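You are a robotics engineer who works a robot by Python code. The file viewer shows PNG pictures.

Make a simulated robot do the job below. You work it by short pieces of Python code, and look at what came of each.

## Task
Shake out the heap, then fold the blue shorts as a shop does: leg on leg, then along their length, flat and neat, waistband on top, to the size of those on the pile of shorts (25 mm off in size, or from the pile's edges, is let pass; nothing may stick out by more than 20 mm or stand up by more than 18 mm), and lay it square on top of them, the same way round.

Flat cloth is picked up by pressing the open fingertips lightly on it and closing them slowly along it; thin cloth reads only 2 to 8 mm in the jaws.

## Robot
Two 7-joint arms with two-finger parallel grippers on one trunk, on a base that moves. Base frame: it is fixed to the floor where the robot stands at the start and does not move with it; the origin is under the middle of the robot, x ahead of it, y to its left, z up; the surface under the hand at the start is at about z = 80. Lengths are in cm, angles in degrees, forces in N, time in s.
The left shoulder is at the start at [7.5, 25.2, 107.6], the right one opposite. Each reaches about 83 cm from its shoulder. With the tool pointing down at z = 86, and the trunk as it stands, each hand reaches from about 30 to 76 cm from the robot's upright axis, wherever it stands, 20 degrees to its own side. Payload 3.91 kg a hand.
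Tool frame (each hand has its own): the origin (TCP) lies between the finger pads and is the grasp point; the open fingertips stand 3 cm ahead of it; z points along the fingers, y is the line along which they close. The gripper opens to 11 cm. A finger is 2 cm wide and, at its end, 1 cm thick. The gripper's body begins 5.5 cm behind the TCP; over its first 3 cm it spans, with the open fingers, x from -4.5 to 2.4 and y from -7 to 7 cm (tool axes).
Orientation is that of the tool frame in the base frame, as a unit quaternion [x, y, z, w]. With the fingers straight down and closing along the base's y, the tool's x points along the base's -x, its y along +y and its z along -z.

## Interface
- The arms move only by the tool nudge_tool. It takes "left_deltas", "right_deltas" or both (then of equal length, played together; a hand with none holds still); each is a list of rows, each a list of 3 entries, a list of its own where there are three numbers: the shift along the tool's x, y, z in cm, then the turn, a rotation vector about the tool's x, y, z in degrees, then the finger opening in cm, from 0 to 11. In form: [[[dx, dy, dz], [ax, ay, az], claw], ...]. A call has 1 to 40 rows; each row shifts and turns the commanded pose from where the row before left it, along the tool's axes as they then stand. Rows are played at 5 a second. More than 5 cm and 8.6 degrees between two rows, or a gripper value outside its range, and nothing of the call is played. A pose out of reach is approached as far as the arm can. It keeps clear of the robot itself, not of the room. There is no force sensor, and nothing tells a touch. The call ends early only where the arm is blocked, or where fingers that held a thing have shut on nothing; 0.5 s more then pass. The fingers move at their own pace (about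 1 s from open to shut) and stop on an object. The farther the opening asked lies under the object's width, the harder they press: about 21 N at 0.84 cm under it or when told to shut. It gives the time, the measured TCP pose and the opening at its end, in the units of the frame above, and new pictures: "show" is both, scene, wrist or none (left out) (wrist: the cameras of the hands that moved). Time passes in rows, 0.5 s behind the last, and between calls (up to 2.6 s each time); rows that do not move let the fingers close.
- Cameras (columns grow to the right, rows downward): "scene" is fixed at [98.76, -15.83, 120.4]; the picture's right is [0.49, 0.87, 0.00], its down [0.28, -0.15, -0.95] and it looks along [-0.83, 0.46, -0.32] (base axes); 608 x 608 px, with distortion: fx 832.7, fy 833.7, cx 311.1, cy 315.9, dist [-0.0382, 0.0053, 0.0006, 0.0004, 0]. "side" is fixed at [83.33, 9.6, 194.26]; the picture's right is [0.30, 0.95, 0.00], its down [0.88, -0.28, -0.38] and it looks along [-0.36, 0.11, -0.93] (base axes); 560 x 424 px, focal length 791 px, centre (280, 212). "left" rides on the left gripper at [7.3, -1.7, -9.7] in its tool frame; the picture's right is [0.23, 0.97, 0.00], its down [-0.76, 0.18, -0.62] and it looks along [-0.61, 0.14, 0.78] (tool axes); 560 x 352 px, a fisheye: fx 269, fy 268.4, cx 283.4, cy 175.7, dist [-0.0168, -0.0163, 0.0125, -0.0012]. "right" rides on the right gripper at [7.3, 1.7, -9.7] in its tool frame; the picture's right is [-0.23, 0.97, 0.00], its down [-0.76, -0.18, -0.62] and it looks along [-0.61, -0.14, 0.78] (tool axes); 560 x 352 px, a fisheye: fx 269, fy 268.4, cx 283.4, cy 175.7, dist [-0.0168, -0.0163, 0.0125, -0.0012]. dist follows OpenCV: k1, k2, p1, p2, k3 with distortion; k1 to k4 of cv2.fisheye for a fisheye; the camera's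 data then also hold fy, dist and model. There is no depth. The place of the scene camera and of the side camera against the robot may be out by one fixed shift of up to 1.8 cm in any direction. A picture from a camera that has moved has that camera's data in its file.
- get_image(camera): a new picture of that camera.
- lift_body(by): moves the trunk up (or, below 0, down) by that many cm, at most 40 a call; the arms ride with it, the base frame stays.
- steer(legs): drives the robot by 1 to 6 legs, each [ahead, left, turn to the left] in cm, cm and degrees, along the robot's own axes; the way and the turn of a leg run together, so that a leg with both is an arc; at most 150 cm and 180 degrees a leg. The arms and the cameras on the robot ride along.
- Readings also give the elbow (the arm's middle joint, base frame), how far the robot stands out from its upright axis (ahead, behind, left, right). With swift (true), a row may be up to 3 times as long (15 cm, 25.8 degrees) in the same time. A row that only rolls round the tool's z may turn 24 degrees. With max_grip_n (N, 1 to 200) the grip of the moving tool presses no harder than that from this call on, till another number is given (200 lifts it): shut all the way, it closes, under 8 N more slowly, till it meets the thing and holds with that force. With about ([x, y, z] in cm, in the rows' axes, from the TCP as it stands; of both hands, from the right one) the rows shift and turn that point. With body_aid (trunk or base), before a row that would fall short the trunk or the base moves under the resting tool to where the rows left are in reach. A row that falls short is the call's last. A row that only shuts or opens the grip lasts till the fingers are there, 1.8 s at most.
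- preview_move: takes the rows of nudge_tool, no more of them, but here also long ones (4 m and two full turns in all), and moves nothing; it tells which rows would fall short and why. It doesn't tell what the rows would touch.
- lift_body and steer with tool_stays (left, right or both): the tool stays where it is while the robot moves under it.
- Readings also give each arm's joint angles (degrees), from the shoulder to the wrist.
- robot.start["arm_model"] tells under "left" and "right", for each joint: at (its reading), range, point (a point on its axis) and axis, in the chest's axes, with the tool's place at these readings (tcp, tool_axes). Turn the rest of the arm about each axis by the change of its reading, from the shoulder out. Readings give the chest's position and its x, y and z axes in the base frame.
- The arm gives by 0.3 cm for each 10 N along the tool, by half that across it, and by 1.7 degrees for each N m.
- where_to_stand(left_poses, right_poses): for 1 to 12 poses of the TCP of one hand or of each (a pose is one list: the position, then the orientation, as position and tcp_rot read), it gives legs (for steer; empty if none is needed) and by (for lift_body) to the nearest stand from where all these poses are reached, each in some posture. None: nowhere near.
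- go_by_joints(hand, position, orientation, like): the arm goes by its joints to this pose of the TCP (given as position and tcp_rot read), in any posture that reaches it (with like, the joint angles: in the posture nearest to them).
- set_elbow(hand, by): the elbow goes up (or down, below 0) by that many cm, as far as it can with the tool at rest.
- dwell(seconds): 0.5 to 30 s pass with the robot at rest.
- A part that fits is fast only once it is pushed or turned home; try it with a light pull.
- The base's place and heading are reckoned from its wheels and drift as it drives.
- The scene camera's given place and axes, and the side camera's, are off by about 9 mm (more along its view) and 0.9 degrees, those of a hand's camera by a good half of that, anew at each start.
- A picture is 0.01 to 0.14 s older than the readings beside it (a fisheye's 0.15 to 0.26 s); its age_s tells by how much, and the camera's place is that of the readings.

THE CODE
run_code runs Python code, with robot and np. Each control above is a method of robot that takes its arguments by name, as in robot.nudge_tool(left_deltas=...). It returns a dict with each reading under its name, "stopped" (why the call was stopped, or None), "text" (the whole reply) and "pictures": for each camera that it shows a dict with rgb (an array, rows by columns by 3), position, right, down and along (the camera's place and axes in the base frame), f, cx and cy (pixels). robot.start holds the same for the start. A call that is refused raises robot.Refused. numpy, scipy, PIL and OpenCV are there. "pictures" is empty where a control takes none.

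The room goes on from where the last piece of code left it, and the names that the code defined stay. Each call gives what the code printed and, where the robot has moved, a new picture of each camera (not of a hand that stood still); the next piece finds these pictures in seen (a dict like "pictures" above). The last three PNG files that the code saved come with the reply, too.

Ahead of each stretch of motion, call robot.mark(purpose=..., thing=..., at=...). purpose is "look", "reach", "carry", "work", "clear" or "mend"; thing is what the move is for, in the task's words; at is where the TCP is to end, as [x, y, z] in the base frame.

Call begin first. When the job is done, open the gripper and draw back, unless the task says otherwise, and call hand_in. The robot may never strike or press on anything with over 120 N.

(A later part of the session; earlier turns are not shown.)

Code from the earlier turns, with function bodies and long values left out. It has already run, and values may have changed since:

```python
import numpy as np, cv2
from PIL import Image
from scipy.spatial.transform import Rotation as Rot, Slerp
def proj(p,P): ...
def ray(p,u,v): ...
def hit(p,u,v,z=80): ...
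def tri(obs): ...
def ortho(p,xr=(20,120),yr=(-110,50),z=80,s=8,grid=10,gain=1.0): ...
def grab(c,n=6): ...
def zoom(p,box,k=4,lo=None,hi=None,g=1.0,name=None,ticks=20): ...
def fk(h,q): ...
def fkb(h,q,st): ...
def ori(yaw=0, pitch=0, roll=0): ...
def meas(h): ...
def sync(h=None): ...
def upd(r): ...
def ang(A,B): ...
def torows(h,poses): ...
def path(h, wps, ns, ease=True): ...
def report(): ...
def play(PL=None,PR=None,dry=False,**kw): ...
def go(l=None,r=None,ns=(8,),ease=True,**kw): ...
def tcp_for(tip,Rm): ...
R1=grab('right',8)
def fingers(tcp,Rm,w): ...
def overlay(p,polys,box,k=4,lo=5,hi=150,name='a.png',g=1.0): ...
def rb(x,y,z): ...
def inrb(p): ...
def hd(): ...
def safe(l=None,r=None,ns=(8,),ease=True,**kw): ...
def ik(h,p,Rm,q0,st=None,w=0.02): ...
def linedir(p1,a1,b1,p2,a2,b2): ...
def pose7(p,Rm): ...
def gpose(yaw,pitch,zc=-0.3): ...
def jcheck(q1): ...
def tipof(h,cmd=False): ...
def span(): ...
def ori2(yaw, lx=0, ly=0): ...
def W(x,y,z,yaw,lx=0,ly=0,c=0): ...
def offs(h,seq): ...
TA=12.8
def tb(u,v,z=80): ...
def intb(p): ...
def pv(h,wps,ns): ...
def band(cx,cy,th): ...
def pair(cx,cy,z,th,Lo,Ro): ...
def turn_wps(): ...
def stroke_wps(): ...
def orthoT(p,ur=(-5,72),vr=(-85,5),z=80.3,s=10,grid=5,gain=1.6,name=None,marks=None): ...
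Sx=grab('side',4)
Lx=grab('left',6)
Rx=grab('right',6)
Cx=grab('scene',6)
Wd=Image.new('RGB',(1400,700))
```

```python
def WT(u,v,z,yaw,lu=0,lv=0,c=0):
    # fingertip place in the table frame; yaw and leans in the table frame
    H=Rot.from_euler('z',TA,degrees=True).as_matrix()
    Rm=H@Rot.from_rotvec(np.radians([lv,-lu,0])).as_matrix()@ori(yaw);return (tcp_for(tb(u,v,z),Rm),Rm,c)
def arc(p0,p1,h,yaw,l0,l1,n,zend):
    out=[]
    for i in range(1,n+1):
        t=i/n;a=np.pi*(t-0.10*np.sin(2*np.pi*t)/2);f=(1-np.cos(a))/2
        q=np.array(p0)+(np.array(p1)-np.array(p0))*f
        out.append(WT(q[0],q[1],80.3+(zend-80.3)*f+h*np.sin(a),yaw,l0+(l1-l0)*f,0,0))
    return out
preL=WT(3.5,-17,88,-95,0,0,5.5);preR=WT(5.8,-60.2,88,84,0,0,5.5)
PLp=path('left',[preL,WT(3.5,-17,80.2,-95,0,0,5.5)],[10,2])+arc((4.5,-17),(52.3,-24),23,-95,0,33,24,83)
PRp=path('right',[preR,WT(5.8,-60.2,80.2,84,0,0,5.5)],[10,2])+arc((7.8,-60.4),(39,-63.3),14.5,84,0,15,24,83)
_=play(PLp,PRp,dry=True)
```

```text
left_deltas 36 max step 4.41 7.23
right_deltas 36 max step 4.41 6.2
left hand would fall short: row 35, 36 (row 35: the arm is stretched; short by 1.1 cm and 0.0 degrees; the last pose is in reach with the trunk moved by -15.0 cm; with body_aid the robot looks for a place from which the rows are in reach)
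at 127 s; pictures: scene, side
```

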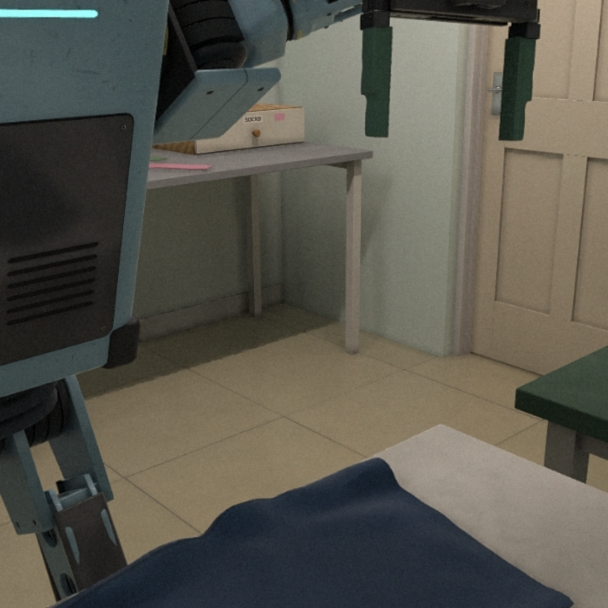

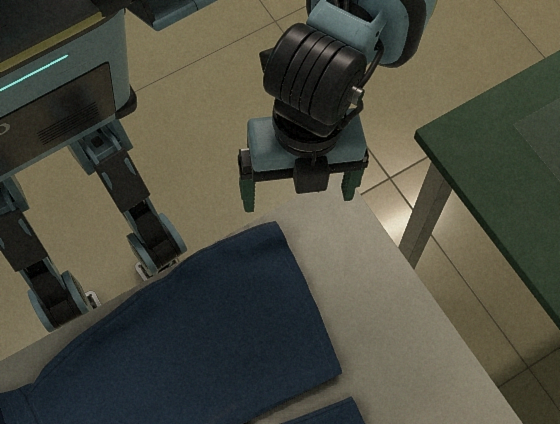

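```python
for j4 in(144,140,135,20,10):
    pts=fk('left',[120,40,-90,j4,60,-80,60])[2];print(j4,np.linalg.norm(pts[5]-pts[1]).round(1))
robot.mark(purpose='reach',thing='near hem corner and near waistband corner of the blue shorts',at=tb(3.5,-17,83).round(1).tolist())
r=robot.lift_body(by=-6);upd(r);sync();report()
PLp=path('left',[preL,WT(3.5,-17,80.2,-95,0,0,5.5)],[10,2])+arc((4.5,-17),(53.3,-24),23,-95,0,33,24,82.5)
PRp=path('right',[preR,WT(5.8,-60.2,80.2,84,0,0,5.5)],[10,2])+arc((7.8,-60.4),(39,-63.3),14.5,84,0,15,24,82.5)
p=play(PLp,PRp,dry=True)
if 'every row' in p['text']:
    res=safe([preL],[preR],ns=[10])
    Lx2=grab('left',5);Rx2=grab('right',5)
    Wd=Image.new('RGB',(1500,750));Wd.paste(orthoT(Lx2,ur=(-6,19),vr=(-35,-10),z=81,s=30,grid=1),(0,0));Wd.paste(orthoT(Rx2,ur=(-6,19),vr=(-68,-43),z=80.7,s=30,grid=1),(750,0));Wd.save('a.png')
```

```text
144 25.6
140 27.6
135 30.1
20 64.1
10 64.3
left [ 49.77  21.84 110.01] err [0. 0. 0.] ang 0.0 grip 10.04 q [114.6, 53.1, -58.7, 126.6, 106.4, -108.8, 51.6] elb [33.1, 46.29, 115.4]
right [ 60.8  -20.08 110.12] err [0. 0. 0.] ang 0.0 grip 10.0 q [113.1, 48.5, -56.6, 126.5, 105.2, -112.5, 60.2] elb [60.31, -48.71, 114.8]
t 128.7 base [18.99, -9.51, 14.9] chest [22.91, -8.46, 115.3] stopped None
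left_deltas 36 max step 4.3 7.24
right_deltas 36 max step 4.3 6.19
left hand would fall short: row 7, 8, 9, 10 (row 7: joint 4 at its end (1 is at the shoulder); short by 1.8 cm and 5.0 degrees; another posture of the arm reaches the last pose; with body_aid the robot looks for a place from which the rows are in reach)
right hand would fall short: row 8, 9 (row 8: joint 4 at its end (1 is at the shoulder); short by 2.6 cm and 6.0 degrees; another posture of the arm reaches the last pose; with body_aid the robot looks for a place from which the rows are in reach)
at 129 s; pictures: scene, right, left, side
```

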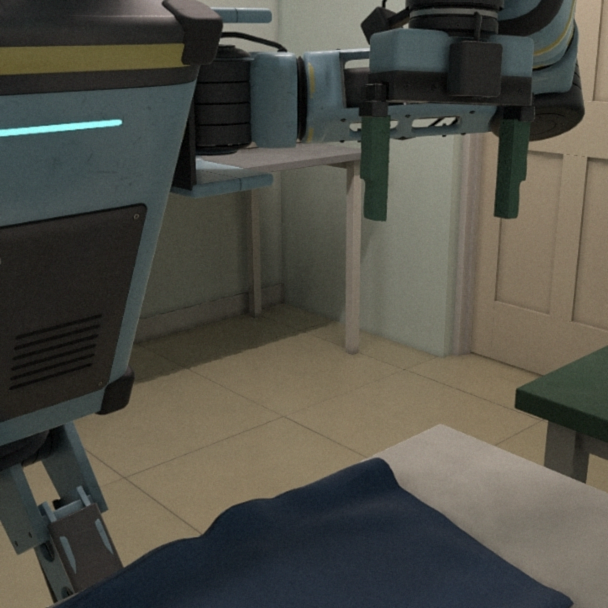

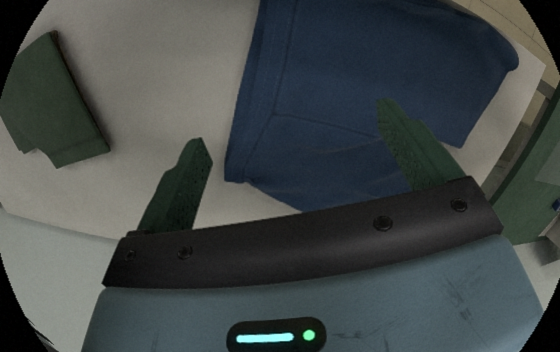

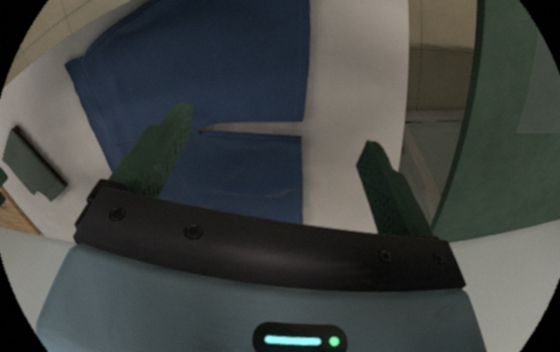

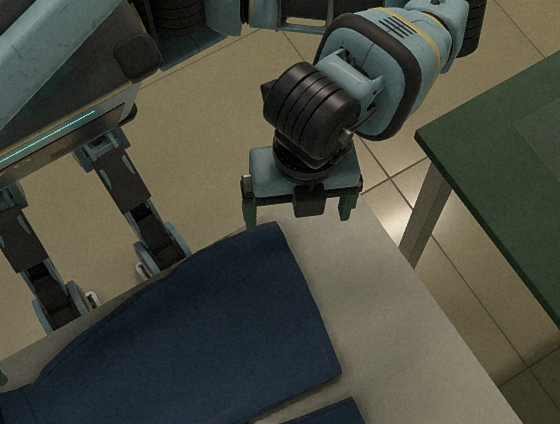

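```python
midL=WT(9,-18,96,-62,-8,0,7);midR=WT(10,-60.5,96,55,-8,0,7)
preL=WT(4,-17,86.5,-95,-10,0,5.5);preR=WT(6,-60.2,86.5,84,-5,0,5.5)
PLp=path('left',[midL,preL,WT(3.8,-17,80.2,-95,-2,0,5.5)],[5,5,2])+arc((4.8,-17),(53.3,-24),23,-95,-2,33,24,82.5)
PRp=path('right',[midR,preR,WT(5.8,-60.2,80.2,84,0,0,5.5)],[5,5,2])+arc((7.8,-60.4),(39,-63.3),14.5,84,0,15,24,82.5)
p=play(PLp,PRp,dry=True)
if 'every row' in p['text']:
    res=safe([midL,preL],[midR,preR],ns=[5,5])
    Lx2=grab('left',5);Rx2=grab('right',5)
    Wd=Image.new('RGB',(1500,750));Wd.paste(orthoT(Lx2,ur=(-6,19),vr=(-35,-10),z=81,s=30,grid=1),(0,0));Wd.paste(orthoT(Rx2,ur=(-6,19),vr=(-68,-43),z=80.7,s=30,grid=1),(750,0));Wd.save('a.png')
```

```text
left_deltas 36 max step 4.06 8.13
right_deltas 36 max step 3.53 6.88
every row is in reach
left_deltas 10 max step 2.67 8.13
right_deltas 10 max step 2.72 6.88
every row is in reach
left_deltas 10 max step 2.67 8.13
right_deltas 10 max step 2.72 6.88
left [41.7  19.93 89.32] err [-0.07 -0.09 -0.13] ang 0.3 grip 5.46 q [93.1, 59.0, -79.2, 139.7, 85.2, -94.9, -17.2] elb [29.02, 47.21, 107.19]
right [ 53.05 -21.66  89.39] err [ 0.01  0.06 -0.1 ] ang 0.3 grip 5.54 q [95.5, 55.3, -82.1, 141.8, 80.7, -93.9, 4.0] elb [57.21, -51.89, 107.21]
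t 131.2 base [18.99, -9.51, 14.9] chest [22.93, -8.45, 115.26] stopped None
at 131 s; pictures: scene, right, left, side, a.png
```

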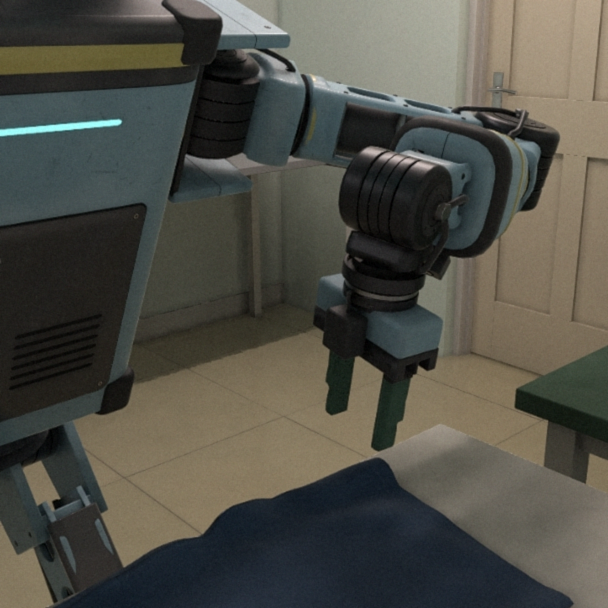

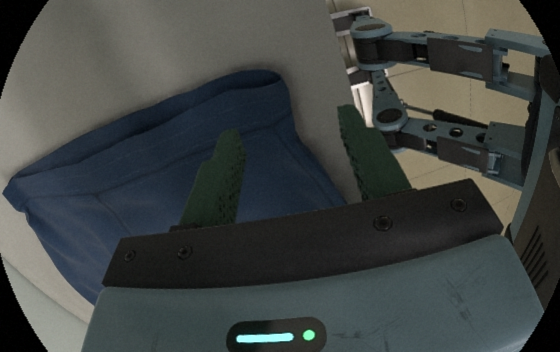

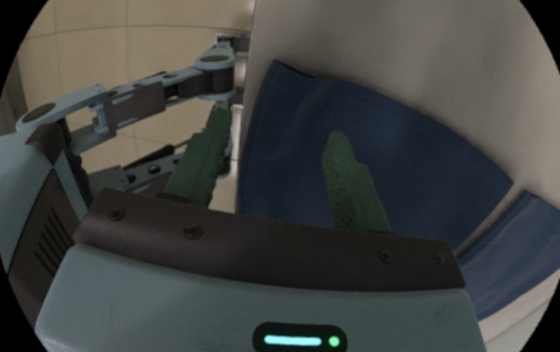

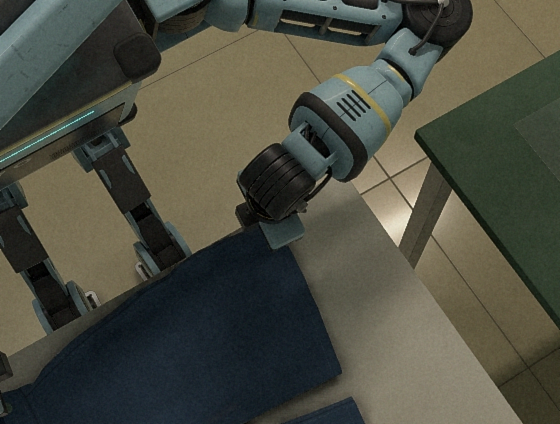

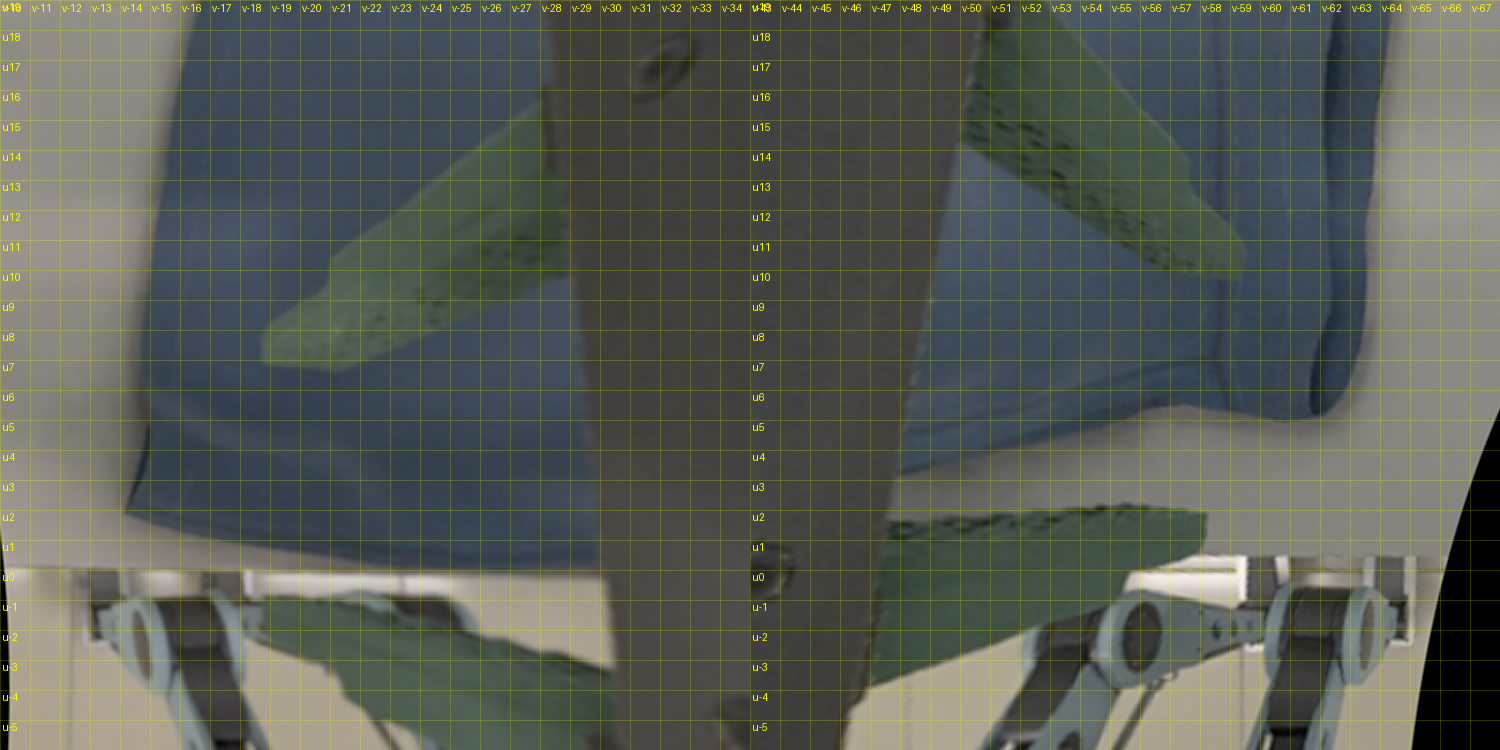

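```python
gL=WT(2.2,-16.9,80.4,-92,-1.5,12,5.6);gR=WT(6.05,-60.4,80.2,87,0,0,5.5)
robot.mark(purpose='reach',thing='near hem corner and near waistband corner of the blue shorts',at=gL[0].round(1).tolist())
res=safe([WT(2.4,-17.2,83,-93,-6,9,5.6),gL],[WT(6.05,-60.4,83,86,-3,0,5.5),gR],ns=[2,3])
```

```text
left_deltas 5 max step 2.04 5.1
right_deltas 5 max step 1.84 1.41
every row is in reach
left_deltas 5 max step 2.04 5.1
right_deltas 5 max step 1.84 1.41
left [39.7  18.93 83.41] err [-0.   -0.09  0.08] ang 0.5 grip 5.46 q [86.9, 50.9, -90.5, 143.3, 61.7, -102.6, -1.9] elb [31.71, 44.7, 102.98]
right [ 52.86 -21.92  83.36] err [-0.02  0.04  0.16] ang 0.8 grip 5.52 q [88.7, 56.1, -89.7, 141.6, 62.5, -87.7, 1.4] elb [55.91, -52.62, 104.81]
t 132.7 base [18.99, -9.52, 14.9] chest [22.87, -8.48, 115.3] stopped None
at 133 s; pictures: scene, right, left, side
```

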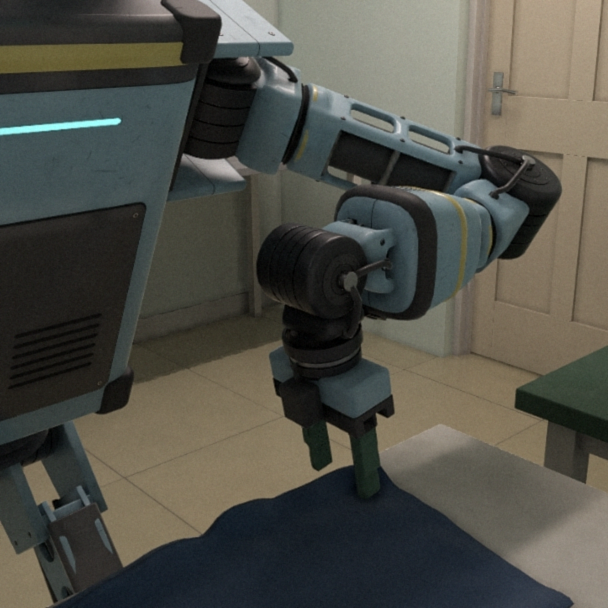

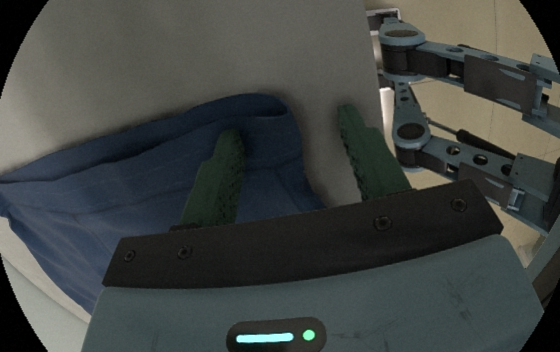

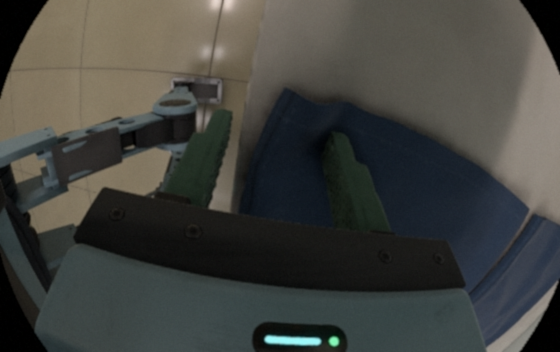

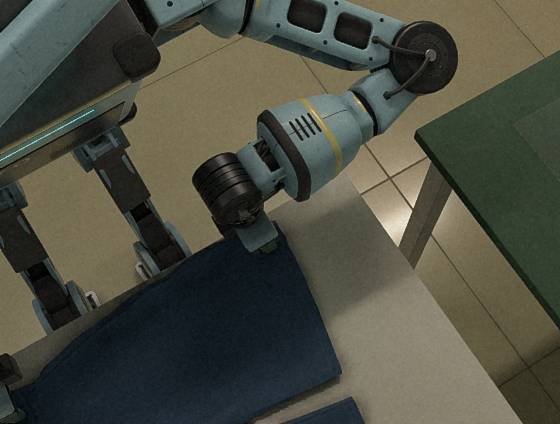

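```python
robot.mark(purpose='work',thing='pinch the near side seam of the blue shorts',at=gL[0].round(1).tolist())
cL=WT(4.0,-17.0,80.32,-92,-1.0,12,0);cR=WT(7.8,-60.5,80.2,87,0,0,0)
res=safe([cL,cL],[cR,cR],ns=[6,1],ease=False)
Lx3=grab('left',3);Rx3=grab('right',3)
Wd=Image.new('RGB',(1600,800));Wd.paste(zoom(Lx3,(190,50,390,250),4,5,110),(0,0));Wd.paste(zoom(Rx3,(190,50,390,250),4,5,110),(800,0));Wd.save('a.png')
```

```text
left_deltas 7 max step 0.3 0.08
right_deltas 7 max step 0.29 0.0
every row is in reach
left_deltas 7 max step 0.3 0.08
right_deltas 7 max step 0.29 0.0
left [41.36 19.22 83.33] err [-0.1  -0.09  0.08] ang 0.5 grip 0.27 q [87.7, 50.3, -89.6, 140.3, 62.6, -101.9, -4.3] elb [32.1, 44.6, 103.19]
right [ 54.55 -21.59  83.37] err [-0.06  0.08  0.17] ang 0.5 grip 0.46 q [89.6, 55.6, -88.7, 138.5, 64.4, -87.4, -1.3] elb [56.2, -52.41, 105.01]
t 134.4 base [18.99, -9.51, 14.9] chest [22.82, -8.45, 115.29] stopped None
at 134 s; pictures: scene, right, left, side, a.png
```

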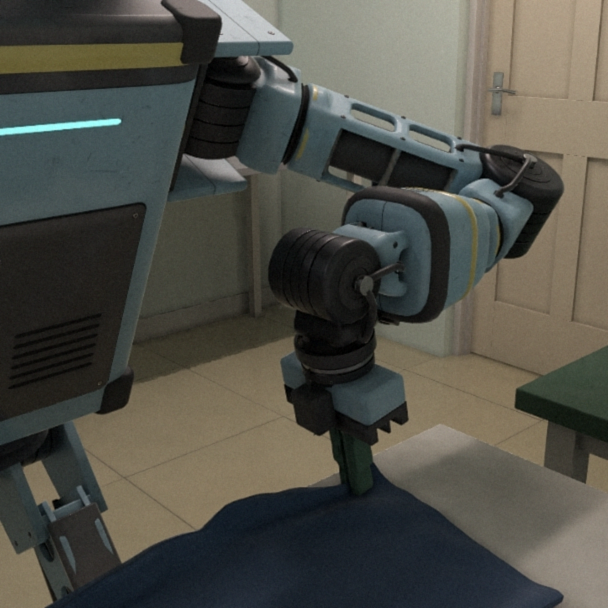

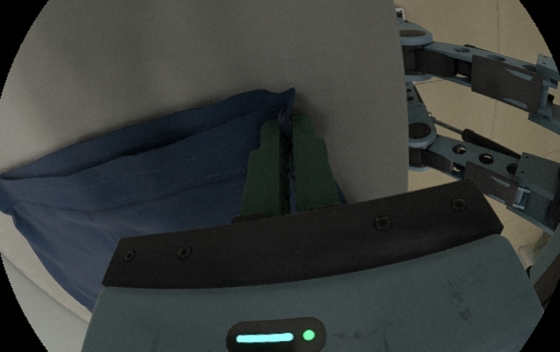

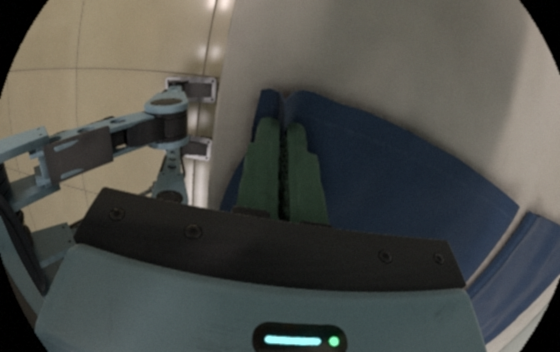

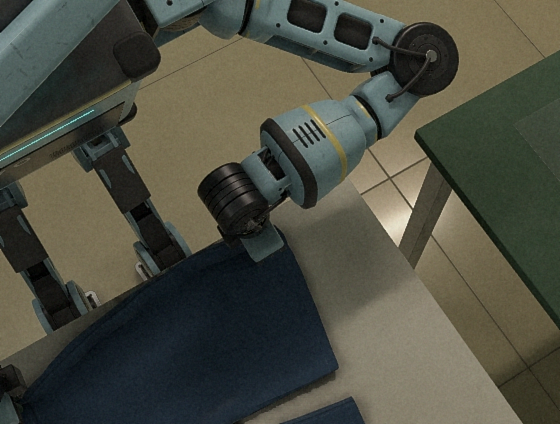

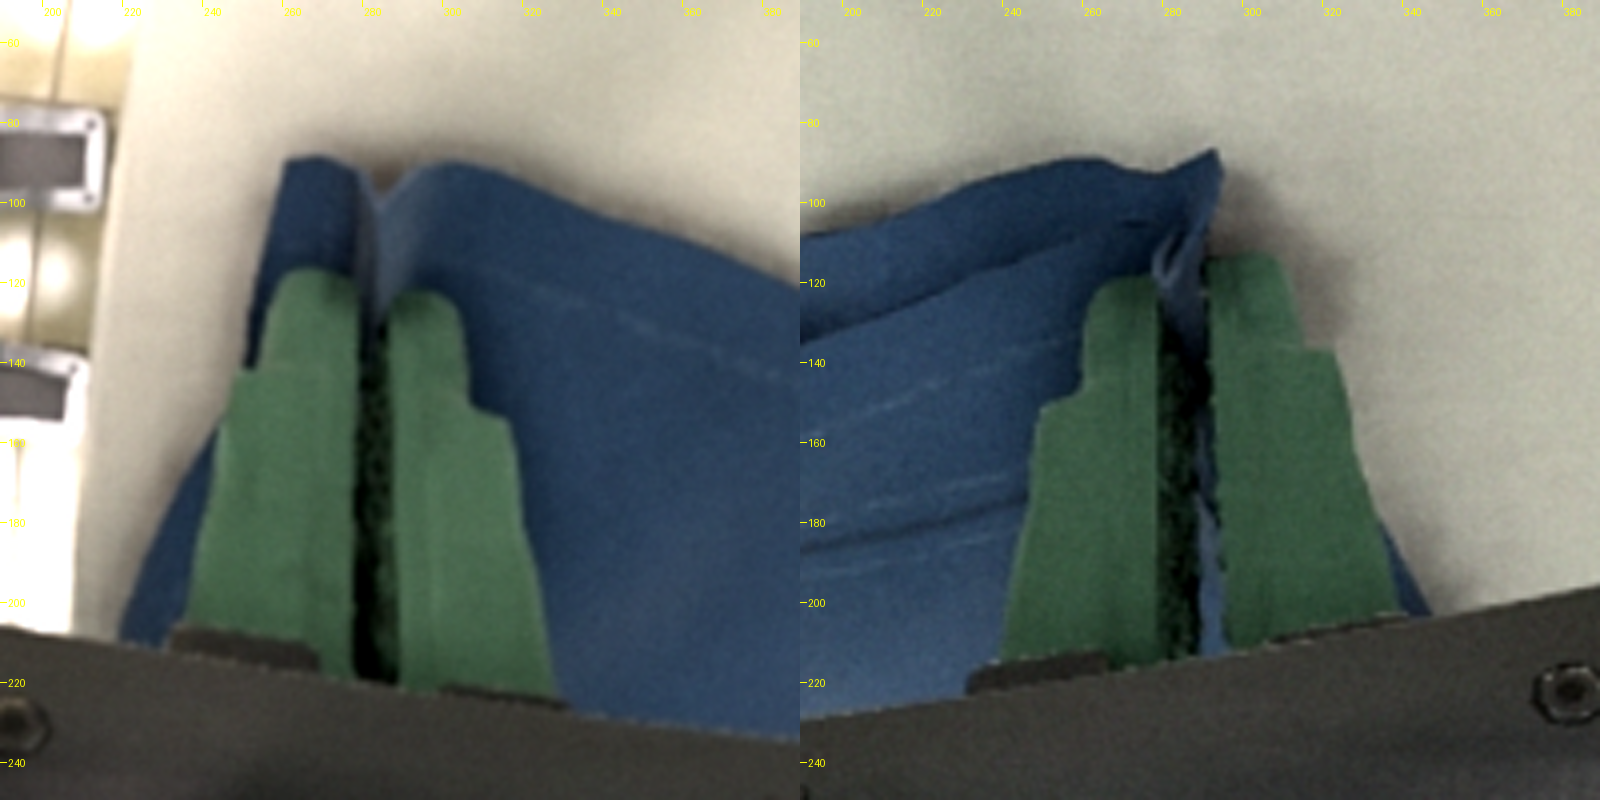

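```python
def arc2(p0,p1,h,y0,y1,l0,l1,lv,n,zend):
    out=[]
    for i in range(1,n+1):
        t=i/n;a=np.pi*(t-0.10*np.sin(2*np.pi*t)/2);f=(1-np.cos(a))/2
        q=np.array(p0)+(np.array(p1)-np.array(p0))*f
        out.append(WT(q[0],q[1],80.3+(zend-80.3)*f+h*np.sin(a),y0+(y1-y0)*f,l0+(l1-l0)*f,lv,0))
    return out
AL=arc2((4.0,-17),(53.8,-24.0),22.5,-92,-102,-1,33,12,26,82.5)
AR=arc2((7.8,-60.5),(39.7,-63.9),14.0,87,80,0,12,0,26,82.5)
p=play(AL,AR,dry=True)
print([round(float(np.linalg.norm(a[0]+3*a[1][:,2]-b[0]-3*b[1][:,2])),1) for a,b in zip(AL,AR)])
robot.mark(purpose='work',thing='fold the blue shorts leg on leg',at=AL[-1][0].round(1).tolist())
if 'every row' in p['text']:
    _=play(AL[:22],AR[:22]);print(intb(tipof('left')),intb(tipof('right')))
    Lx3=grab('left',4);Rx3=grab('right',4)
    Wd=Image.new('RGB',(1500,750));Wd.paste(orthoT(Lx3,ur=(35,65),vr=(-40,-10),z=80.7,s=25,grid=2),(0,0));Wd.paste(orthoT(Rx3,ur=(22,52),vr=(-72,-42),z=80.9,s=25,grid=2),(750,0));Wd.save('a.png')
```

```text
left_deltas 26 max step 3.86 2.71
right_deltas 26 max step 2.51 1.1
every row is in reach
[43.7, 43.7, 43.6, 43.6, 43.6, 43.5, 43.5, 43.4, 43.3, 43.2, 43.1, 43.0, 42.9, 42.8, 42.7, 42.6, 42.5, 42.5, 42.4, 42.4, 42.4, 42.3, 42.3, 42.3, 42.3, 42.3]
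left_deltas 22 max step 3.86 2.71
right_deltas 22 max step 2.51 1.1
left [88.38 22.9  92.62] err [-0.04 -0.16 -0.1 ] ang 0.3 grip 0.26 q [111.8, 6.7, -94.3, 43.5, 60.4, -66.0, -58.8] elb [50.11, 25.81, 111.82]
right [ 84.91 -18.21  90.11] err [ 0.02 -0.04 -0.11] ang 0.3 grip 0.43 q [102.4, 38.8, -78.4, 82.5, 70.8, -83.3, -35.0] elb [62.09, -43.3, 108.5]
t 139.4 base [18.99, -9.51, 14.9] chest [22.89, -8.46, 115.33] stopped None
[ 52.17079893 -23.93275886  90.12951754] [ 38.71908658 -63.84695365  87.17178835]
at 140 s; pictures: scene, right, left, side, a.png
```

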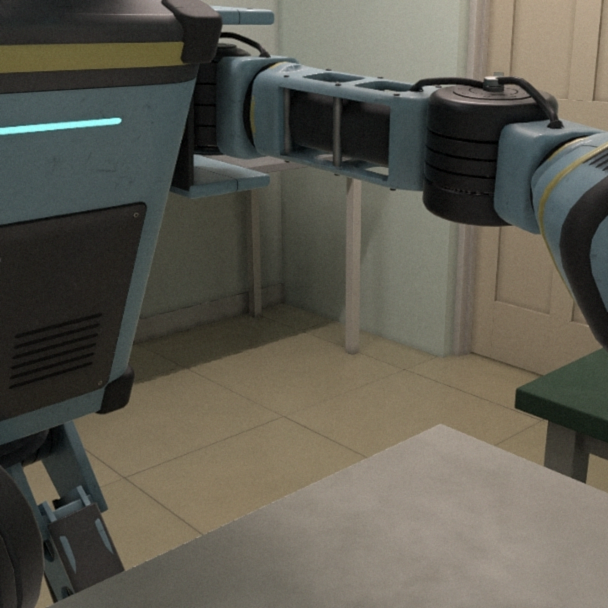

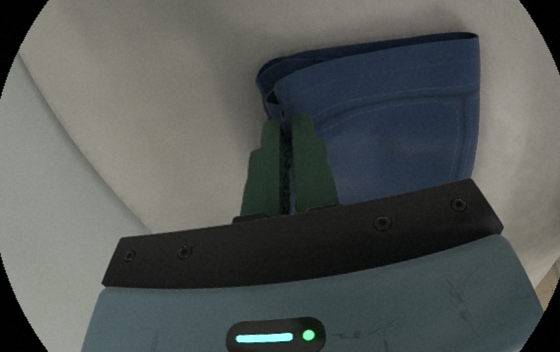

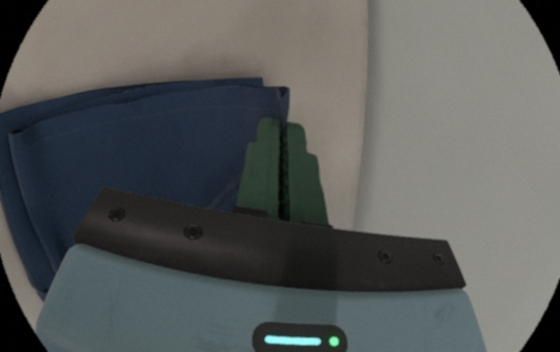

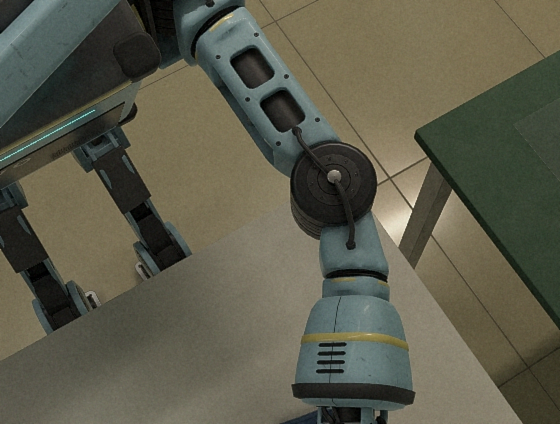

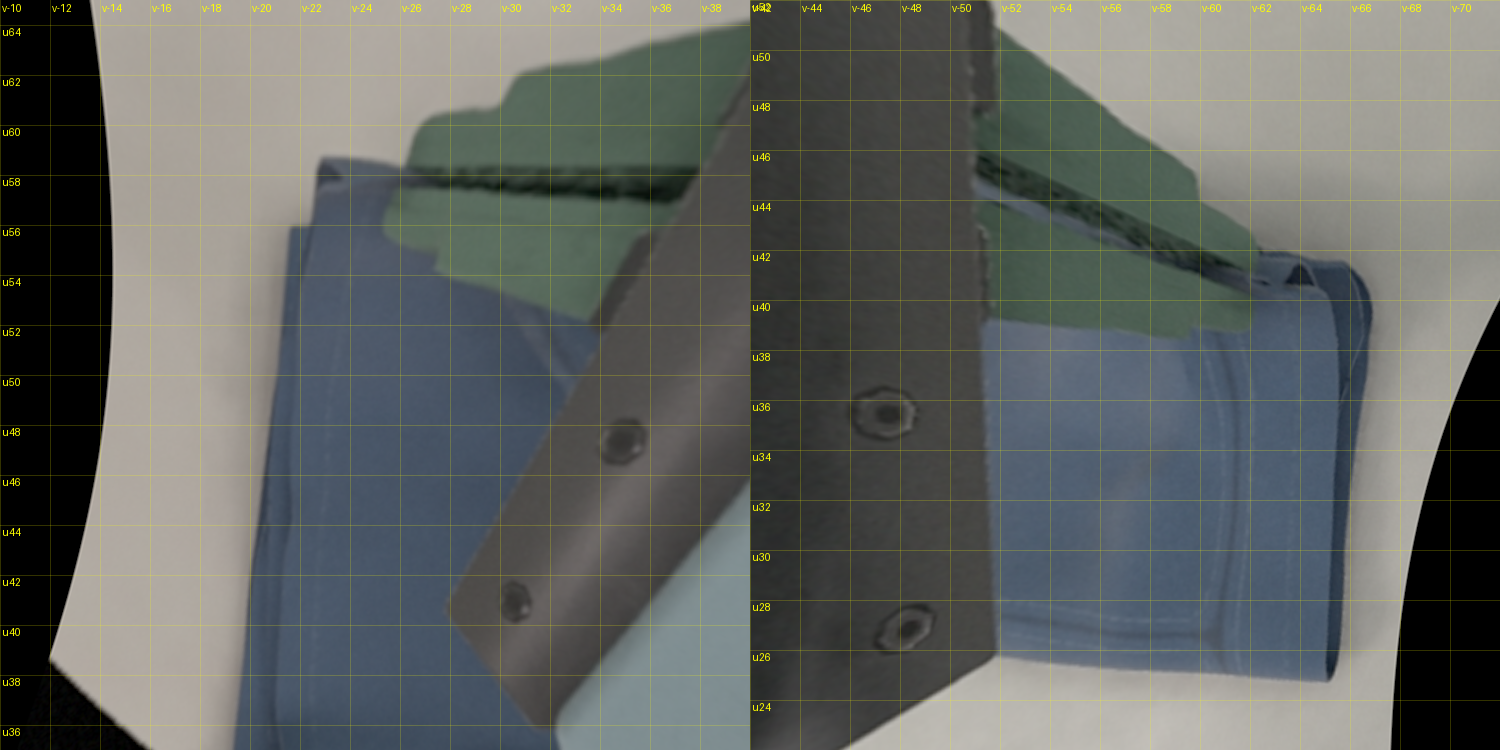

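```python
orthoT(Lx3,ur=(20,62),vr=(-50,-12),z=80.7,s=22,grid=2,name='a.png',gain=2)
zoom(Lx3,(0,60,310,310),4,5,110,name='b.png')
zoom(Rx3,(240,20,500,220),5,5,120,name='c.png')
```

```text
at 140 s; pictures: a.png, b.png, c.png
```

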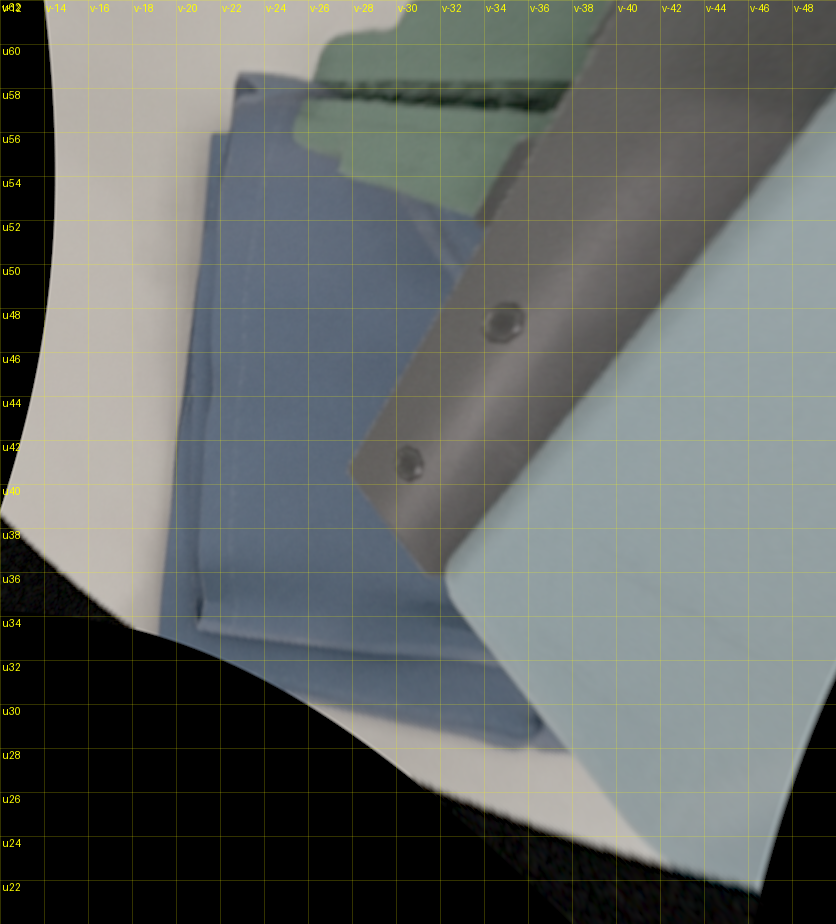

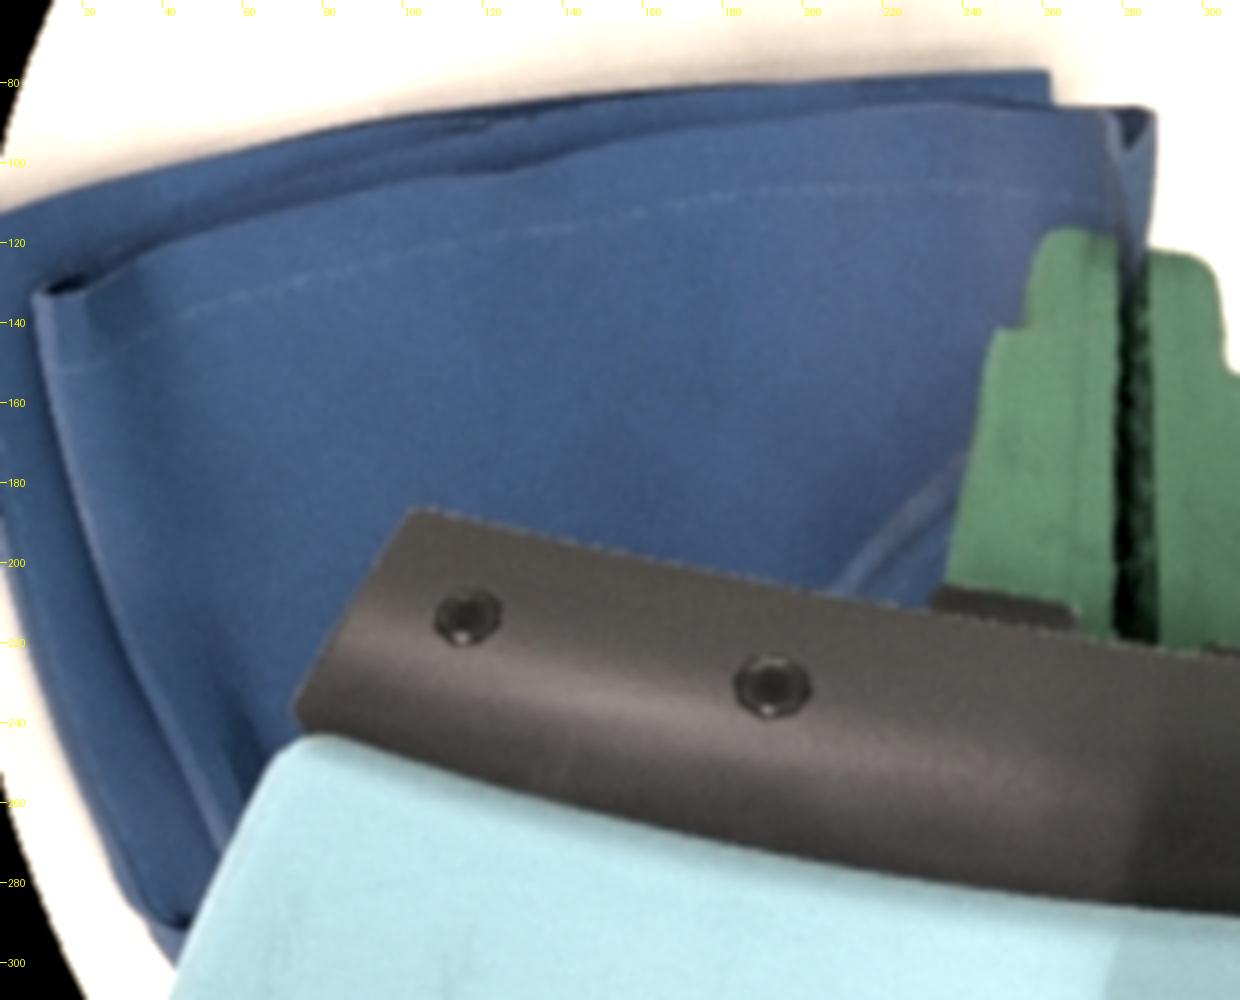

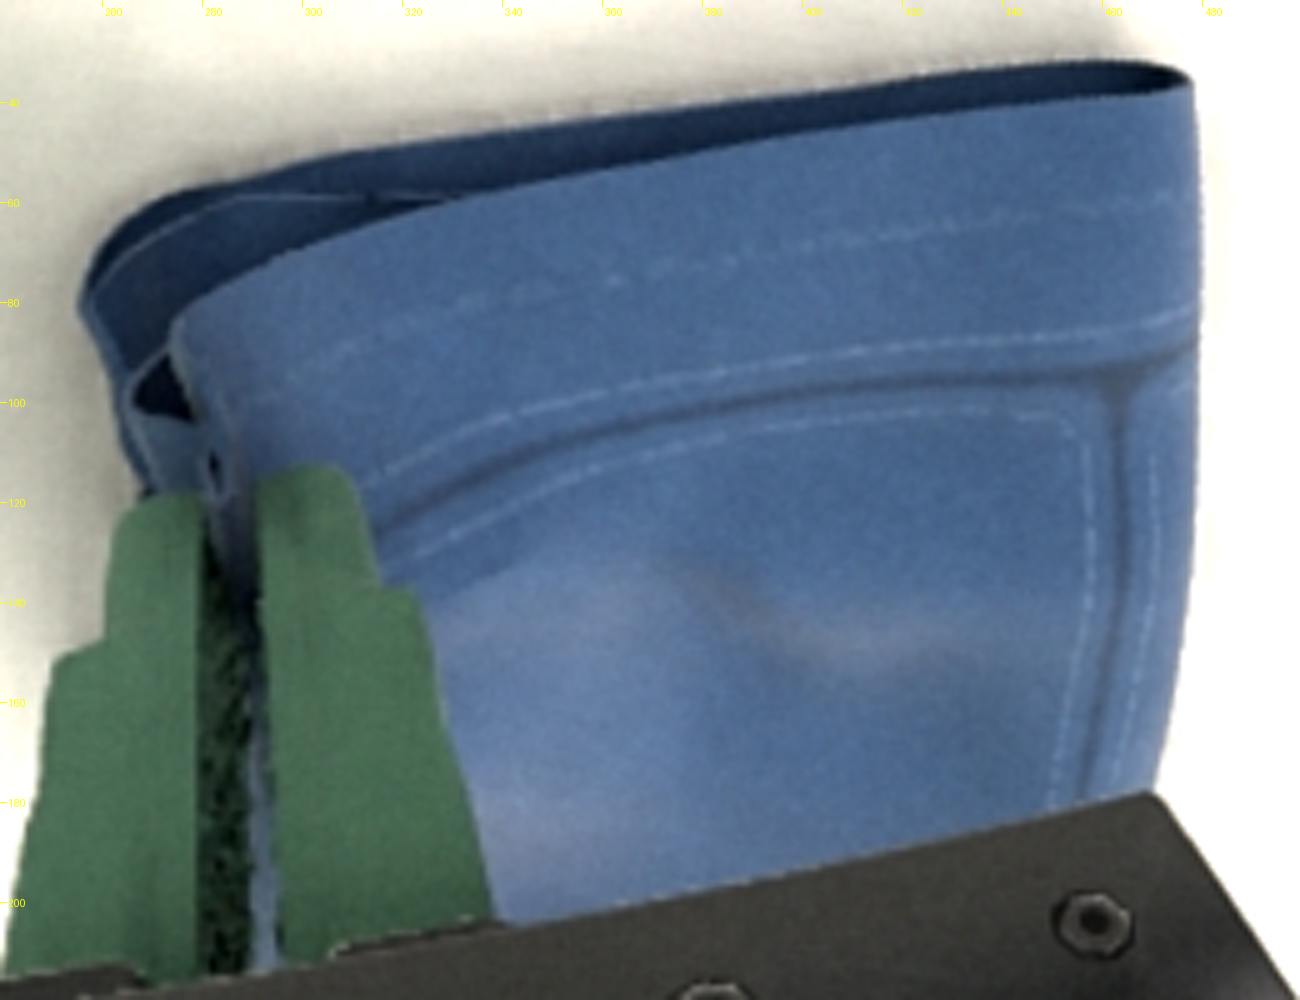

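```python
print('cam',intb(Lx3['position']).round(1))
for n,uv in(('upper inner hem',(7.5,133)),('upper inseam mid',(30,215)),('upper inseam crotch',(56,270)),('lower inseam',(0,188)),('lower inseam2',(25,275)),('fold',(42,298)),('lower outer',(261.5,77)),):
    print(n,[intb(hit(Lx3,*uv,z)).round(1)[:2].tolist() for z in(80.3,81.3,82.5)])
print('held corner',[intb(hit(Lx3,288,87,z)).round(1)[:2].tolist() for z in(88,89,90)])
print('cam',intb(Rx3['position']).round(1))
for n,uv in(('fold top',(478,36)),('fold low',(470,177)),('far corner',(255,80)),('far band end',(267,117)),('seam T',(464,94))):
    print(n,[intb(hit(Rx3,*uv,z)).round(1)[:2].tolist() for z in(80.3,81.3,82.5)])
print('held corner',[intb(hit(Rx3,273,86,z)).round(1)[:2].tolist() for z in(85,86,87)])
```

```text
cam [ 45.  -19.1 102. ]
upper inner hem [[33.2, -21.0], [33.8, -20.9], [34.4, -20.8]]
upper inseam mid [[32.4, -28.3], [33.0, -27.9], [33.7, -27.4]]
upper inseam crotch [[31.9, -34.7], [32.5, -33.9], [33.2, -33.1]]
lower inseam [[30.4, -25.0], [31.1, -24.8], [31.9, -24.4]]
lower inseam2 [[27.7, -34.2], [28.5, -33.5], [29.5, -32.7]]
fold [[27.7, -37.7], [28.5, -36.8], [29.5, -35.8]]
lower outer [[56.1, -21.6], [55.6, -21.5], [55.0, -21.4]]
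held corner [[54.0, -21.5], [53.4, -21.4], [52.7, -21.2]]
cam [ 33.3 -70.7  99. ]
fold top [[24.5, -64.9], [24.9, -65.2], [25.5, -65.6]]
fold low [[25.6, -51.3], [26.0, -52.3], [26.5, -53.6]]
far corner [[41.8, -65.7], [41.3, -65.9], [40.8, -66.2]]
far band end [[42.3, -62.3], [41.9, -62.7], [41.3, -63.3]]
seam T [[26.2, -60.4], [26.6, -60.9], [27.1, -61.6]]
held corner [[38.8, -66.2], [38.4, -66.5], [38.0, -66.9]]
at 140 s; pictures: none, as the robot has not moved
```

```python
wl=[WT(41,-22.3,99,-99,26,12),WT(29.5,-20.2,103.2,-97,16,12),WT(32,-20.6,100,-97,18,12),WT(41,-22.1,91.8,-99,26,12),WT(49.5,-23.3,85.3,-101,31,12)]
wr=[WT(32,-63.0,92,83,9,0),WT(24.7,-62.2,94.2,84,6,0),WT(26.5,-62.4,92.8,83,6,0),WT(32,-62.9,88.5,82,9,0),WT(37.5,-63.4,84.6,80,12,0)]
robot.mark(purpose='mend',thing='lay the upper leg of the blue shorts square on the lower one',at=WT(52.7,-23.8,82.5,-102,33,12)[0].round(1).tolist())
res=safe(wl,wr,ns=[5,5,4,5,5])
Lx3=grab('left',4);Rx3=grab('right',4)
orthoT(Lx3,ur=(20,62),vr=(-50,-12),z=81,s=22,grid=2,name='a.png',gain=2)
zoom(Lx3,(0,60,310,310),4,5,110,name='b.png')
zoom(Rx3,(220,20,520,220),4,5,120,name='c.png')
```

```text
left_deltas 24 max step 3.28 1.99
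right_deltas 24 max step 1.99 0.77
every row is in reach
left_deltas 24 max step 3.28 1.99
right_deltas 24 max step 1.99 0.77
left [85.67 22.7  87.76] err [ 0.   -0.23 -0.05] ang 0.2 grip 0.26 q [108.6, 11.3, -97.0, 53.4, 57.3, -65.4, -50.2] elb [49.03, 28.29, 109.7]
right [ 83.63 -18.06  87.39] err [ 0.02 -0.01 -0.14] ang 0.3 grip 0.43 q [100.0, 39.6, -79.9, 85.4, 68.6, -80.8, -32.2] elb [61.69, -43.8, 107.29]
t 145.0 base [18.99, -9.51, 14.9] chest [22.91, -8.46, 115.28] stopped None
at 145 s; pictures: scene, right, left, side, a.png, b.png, c.png
```

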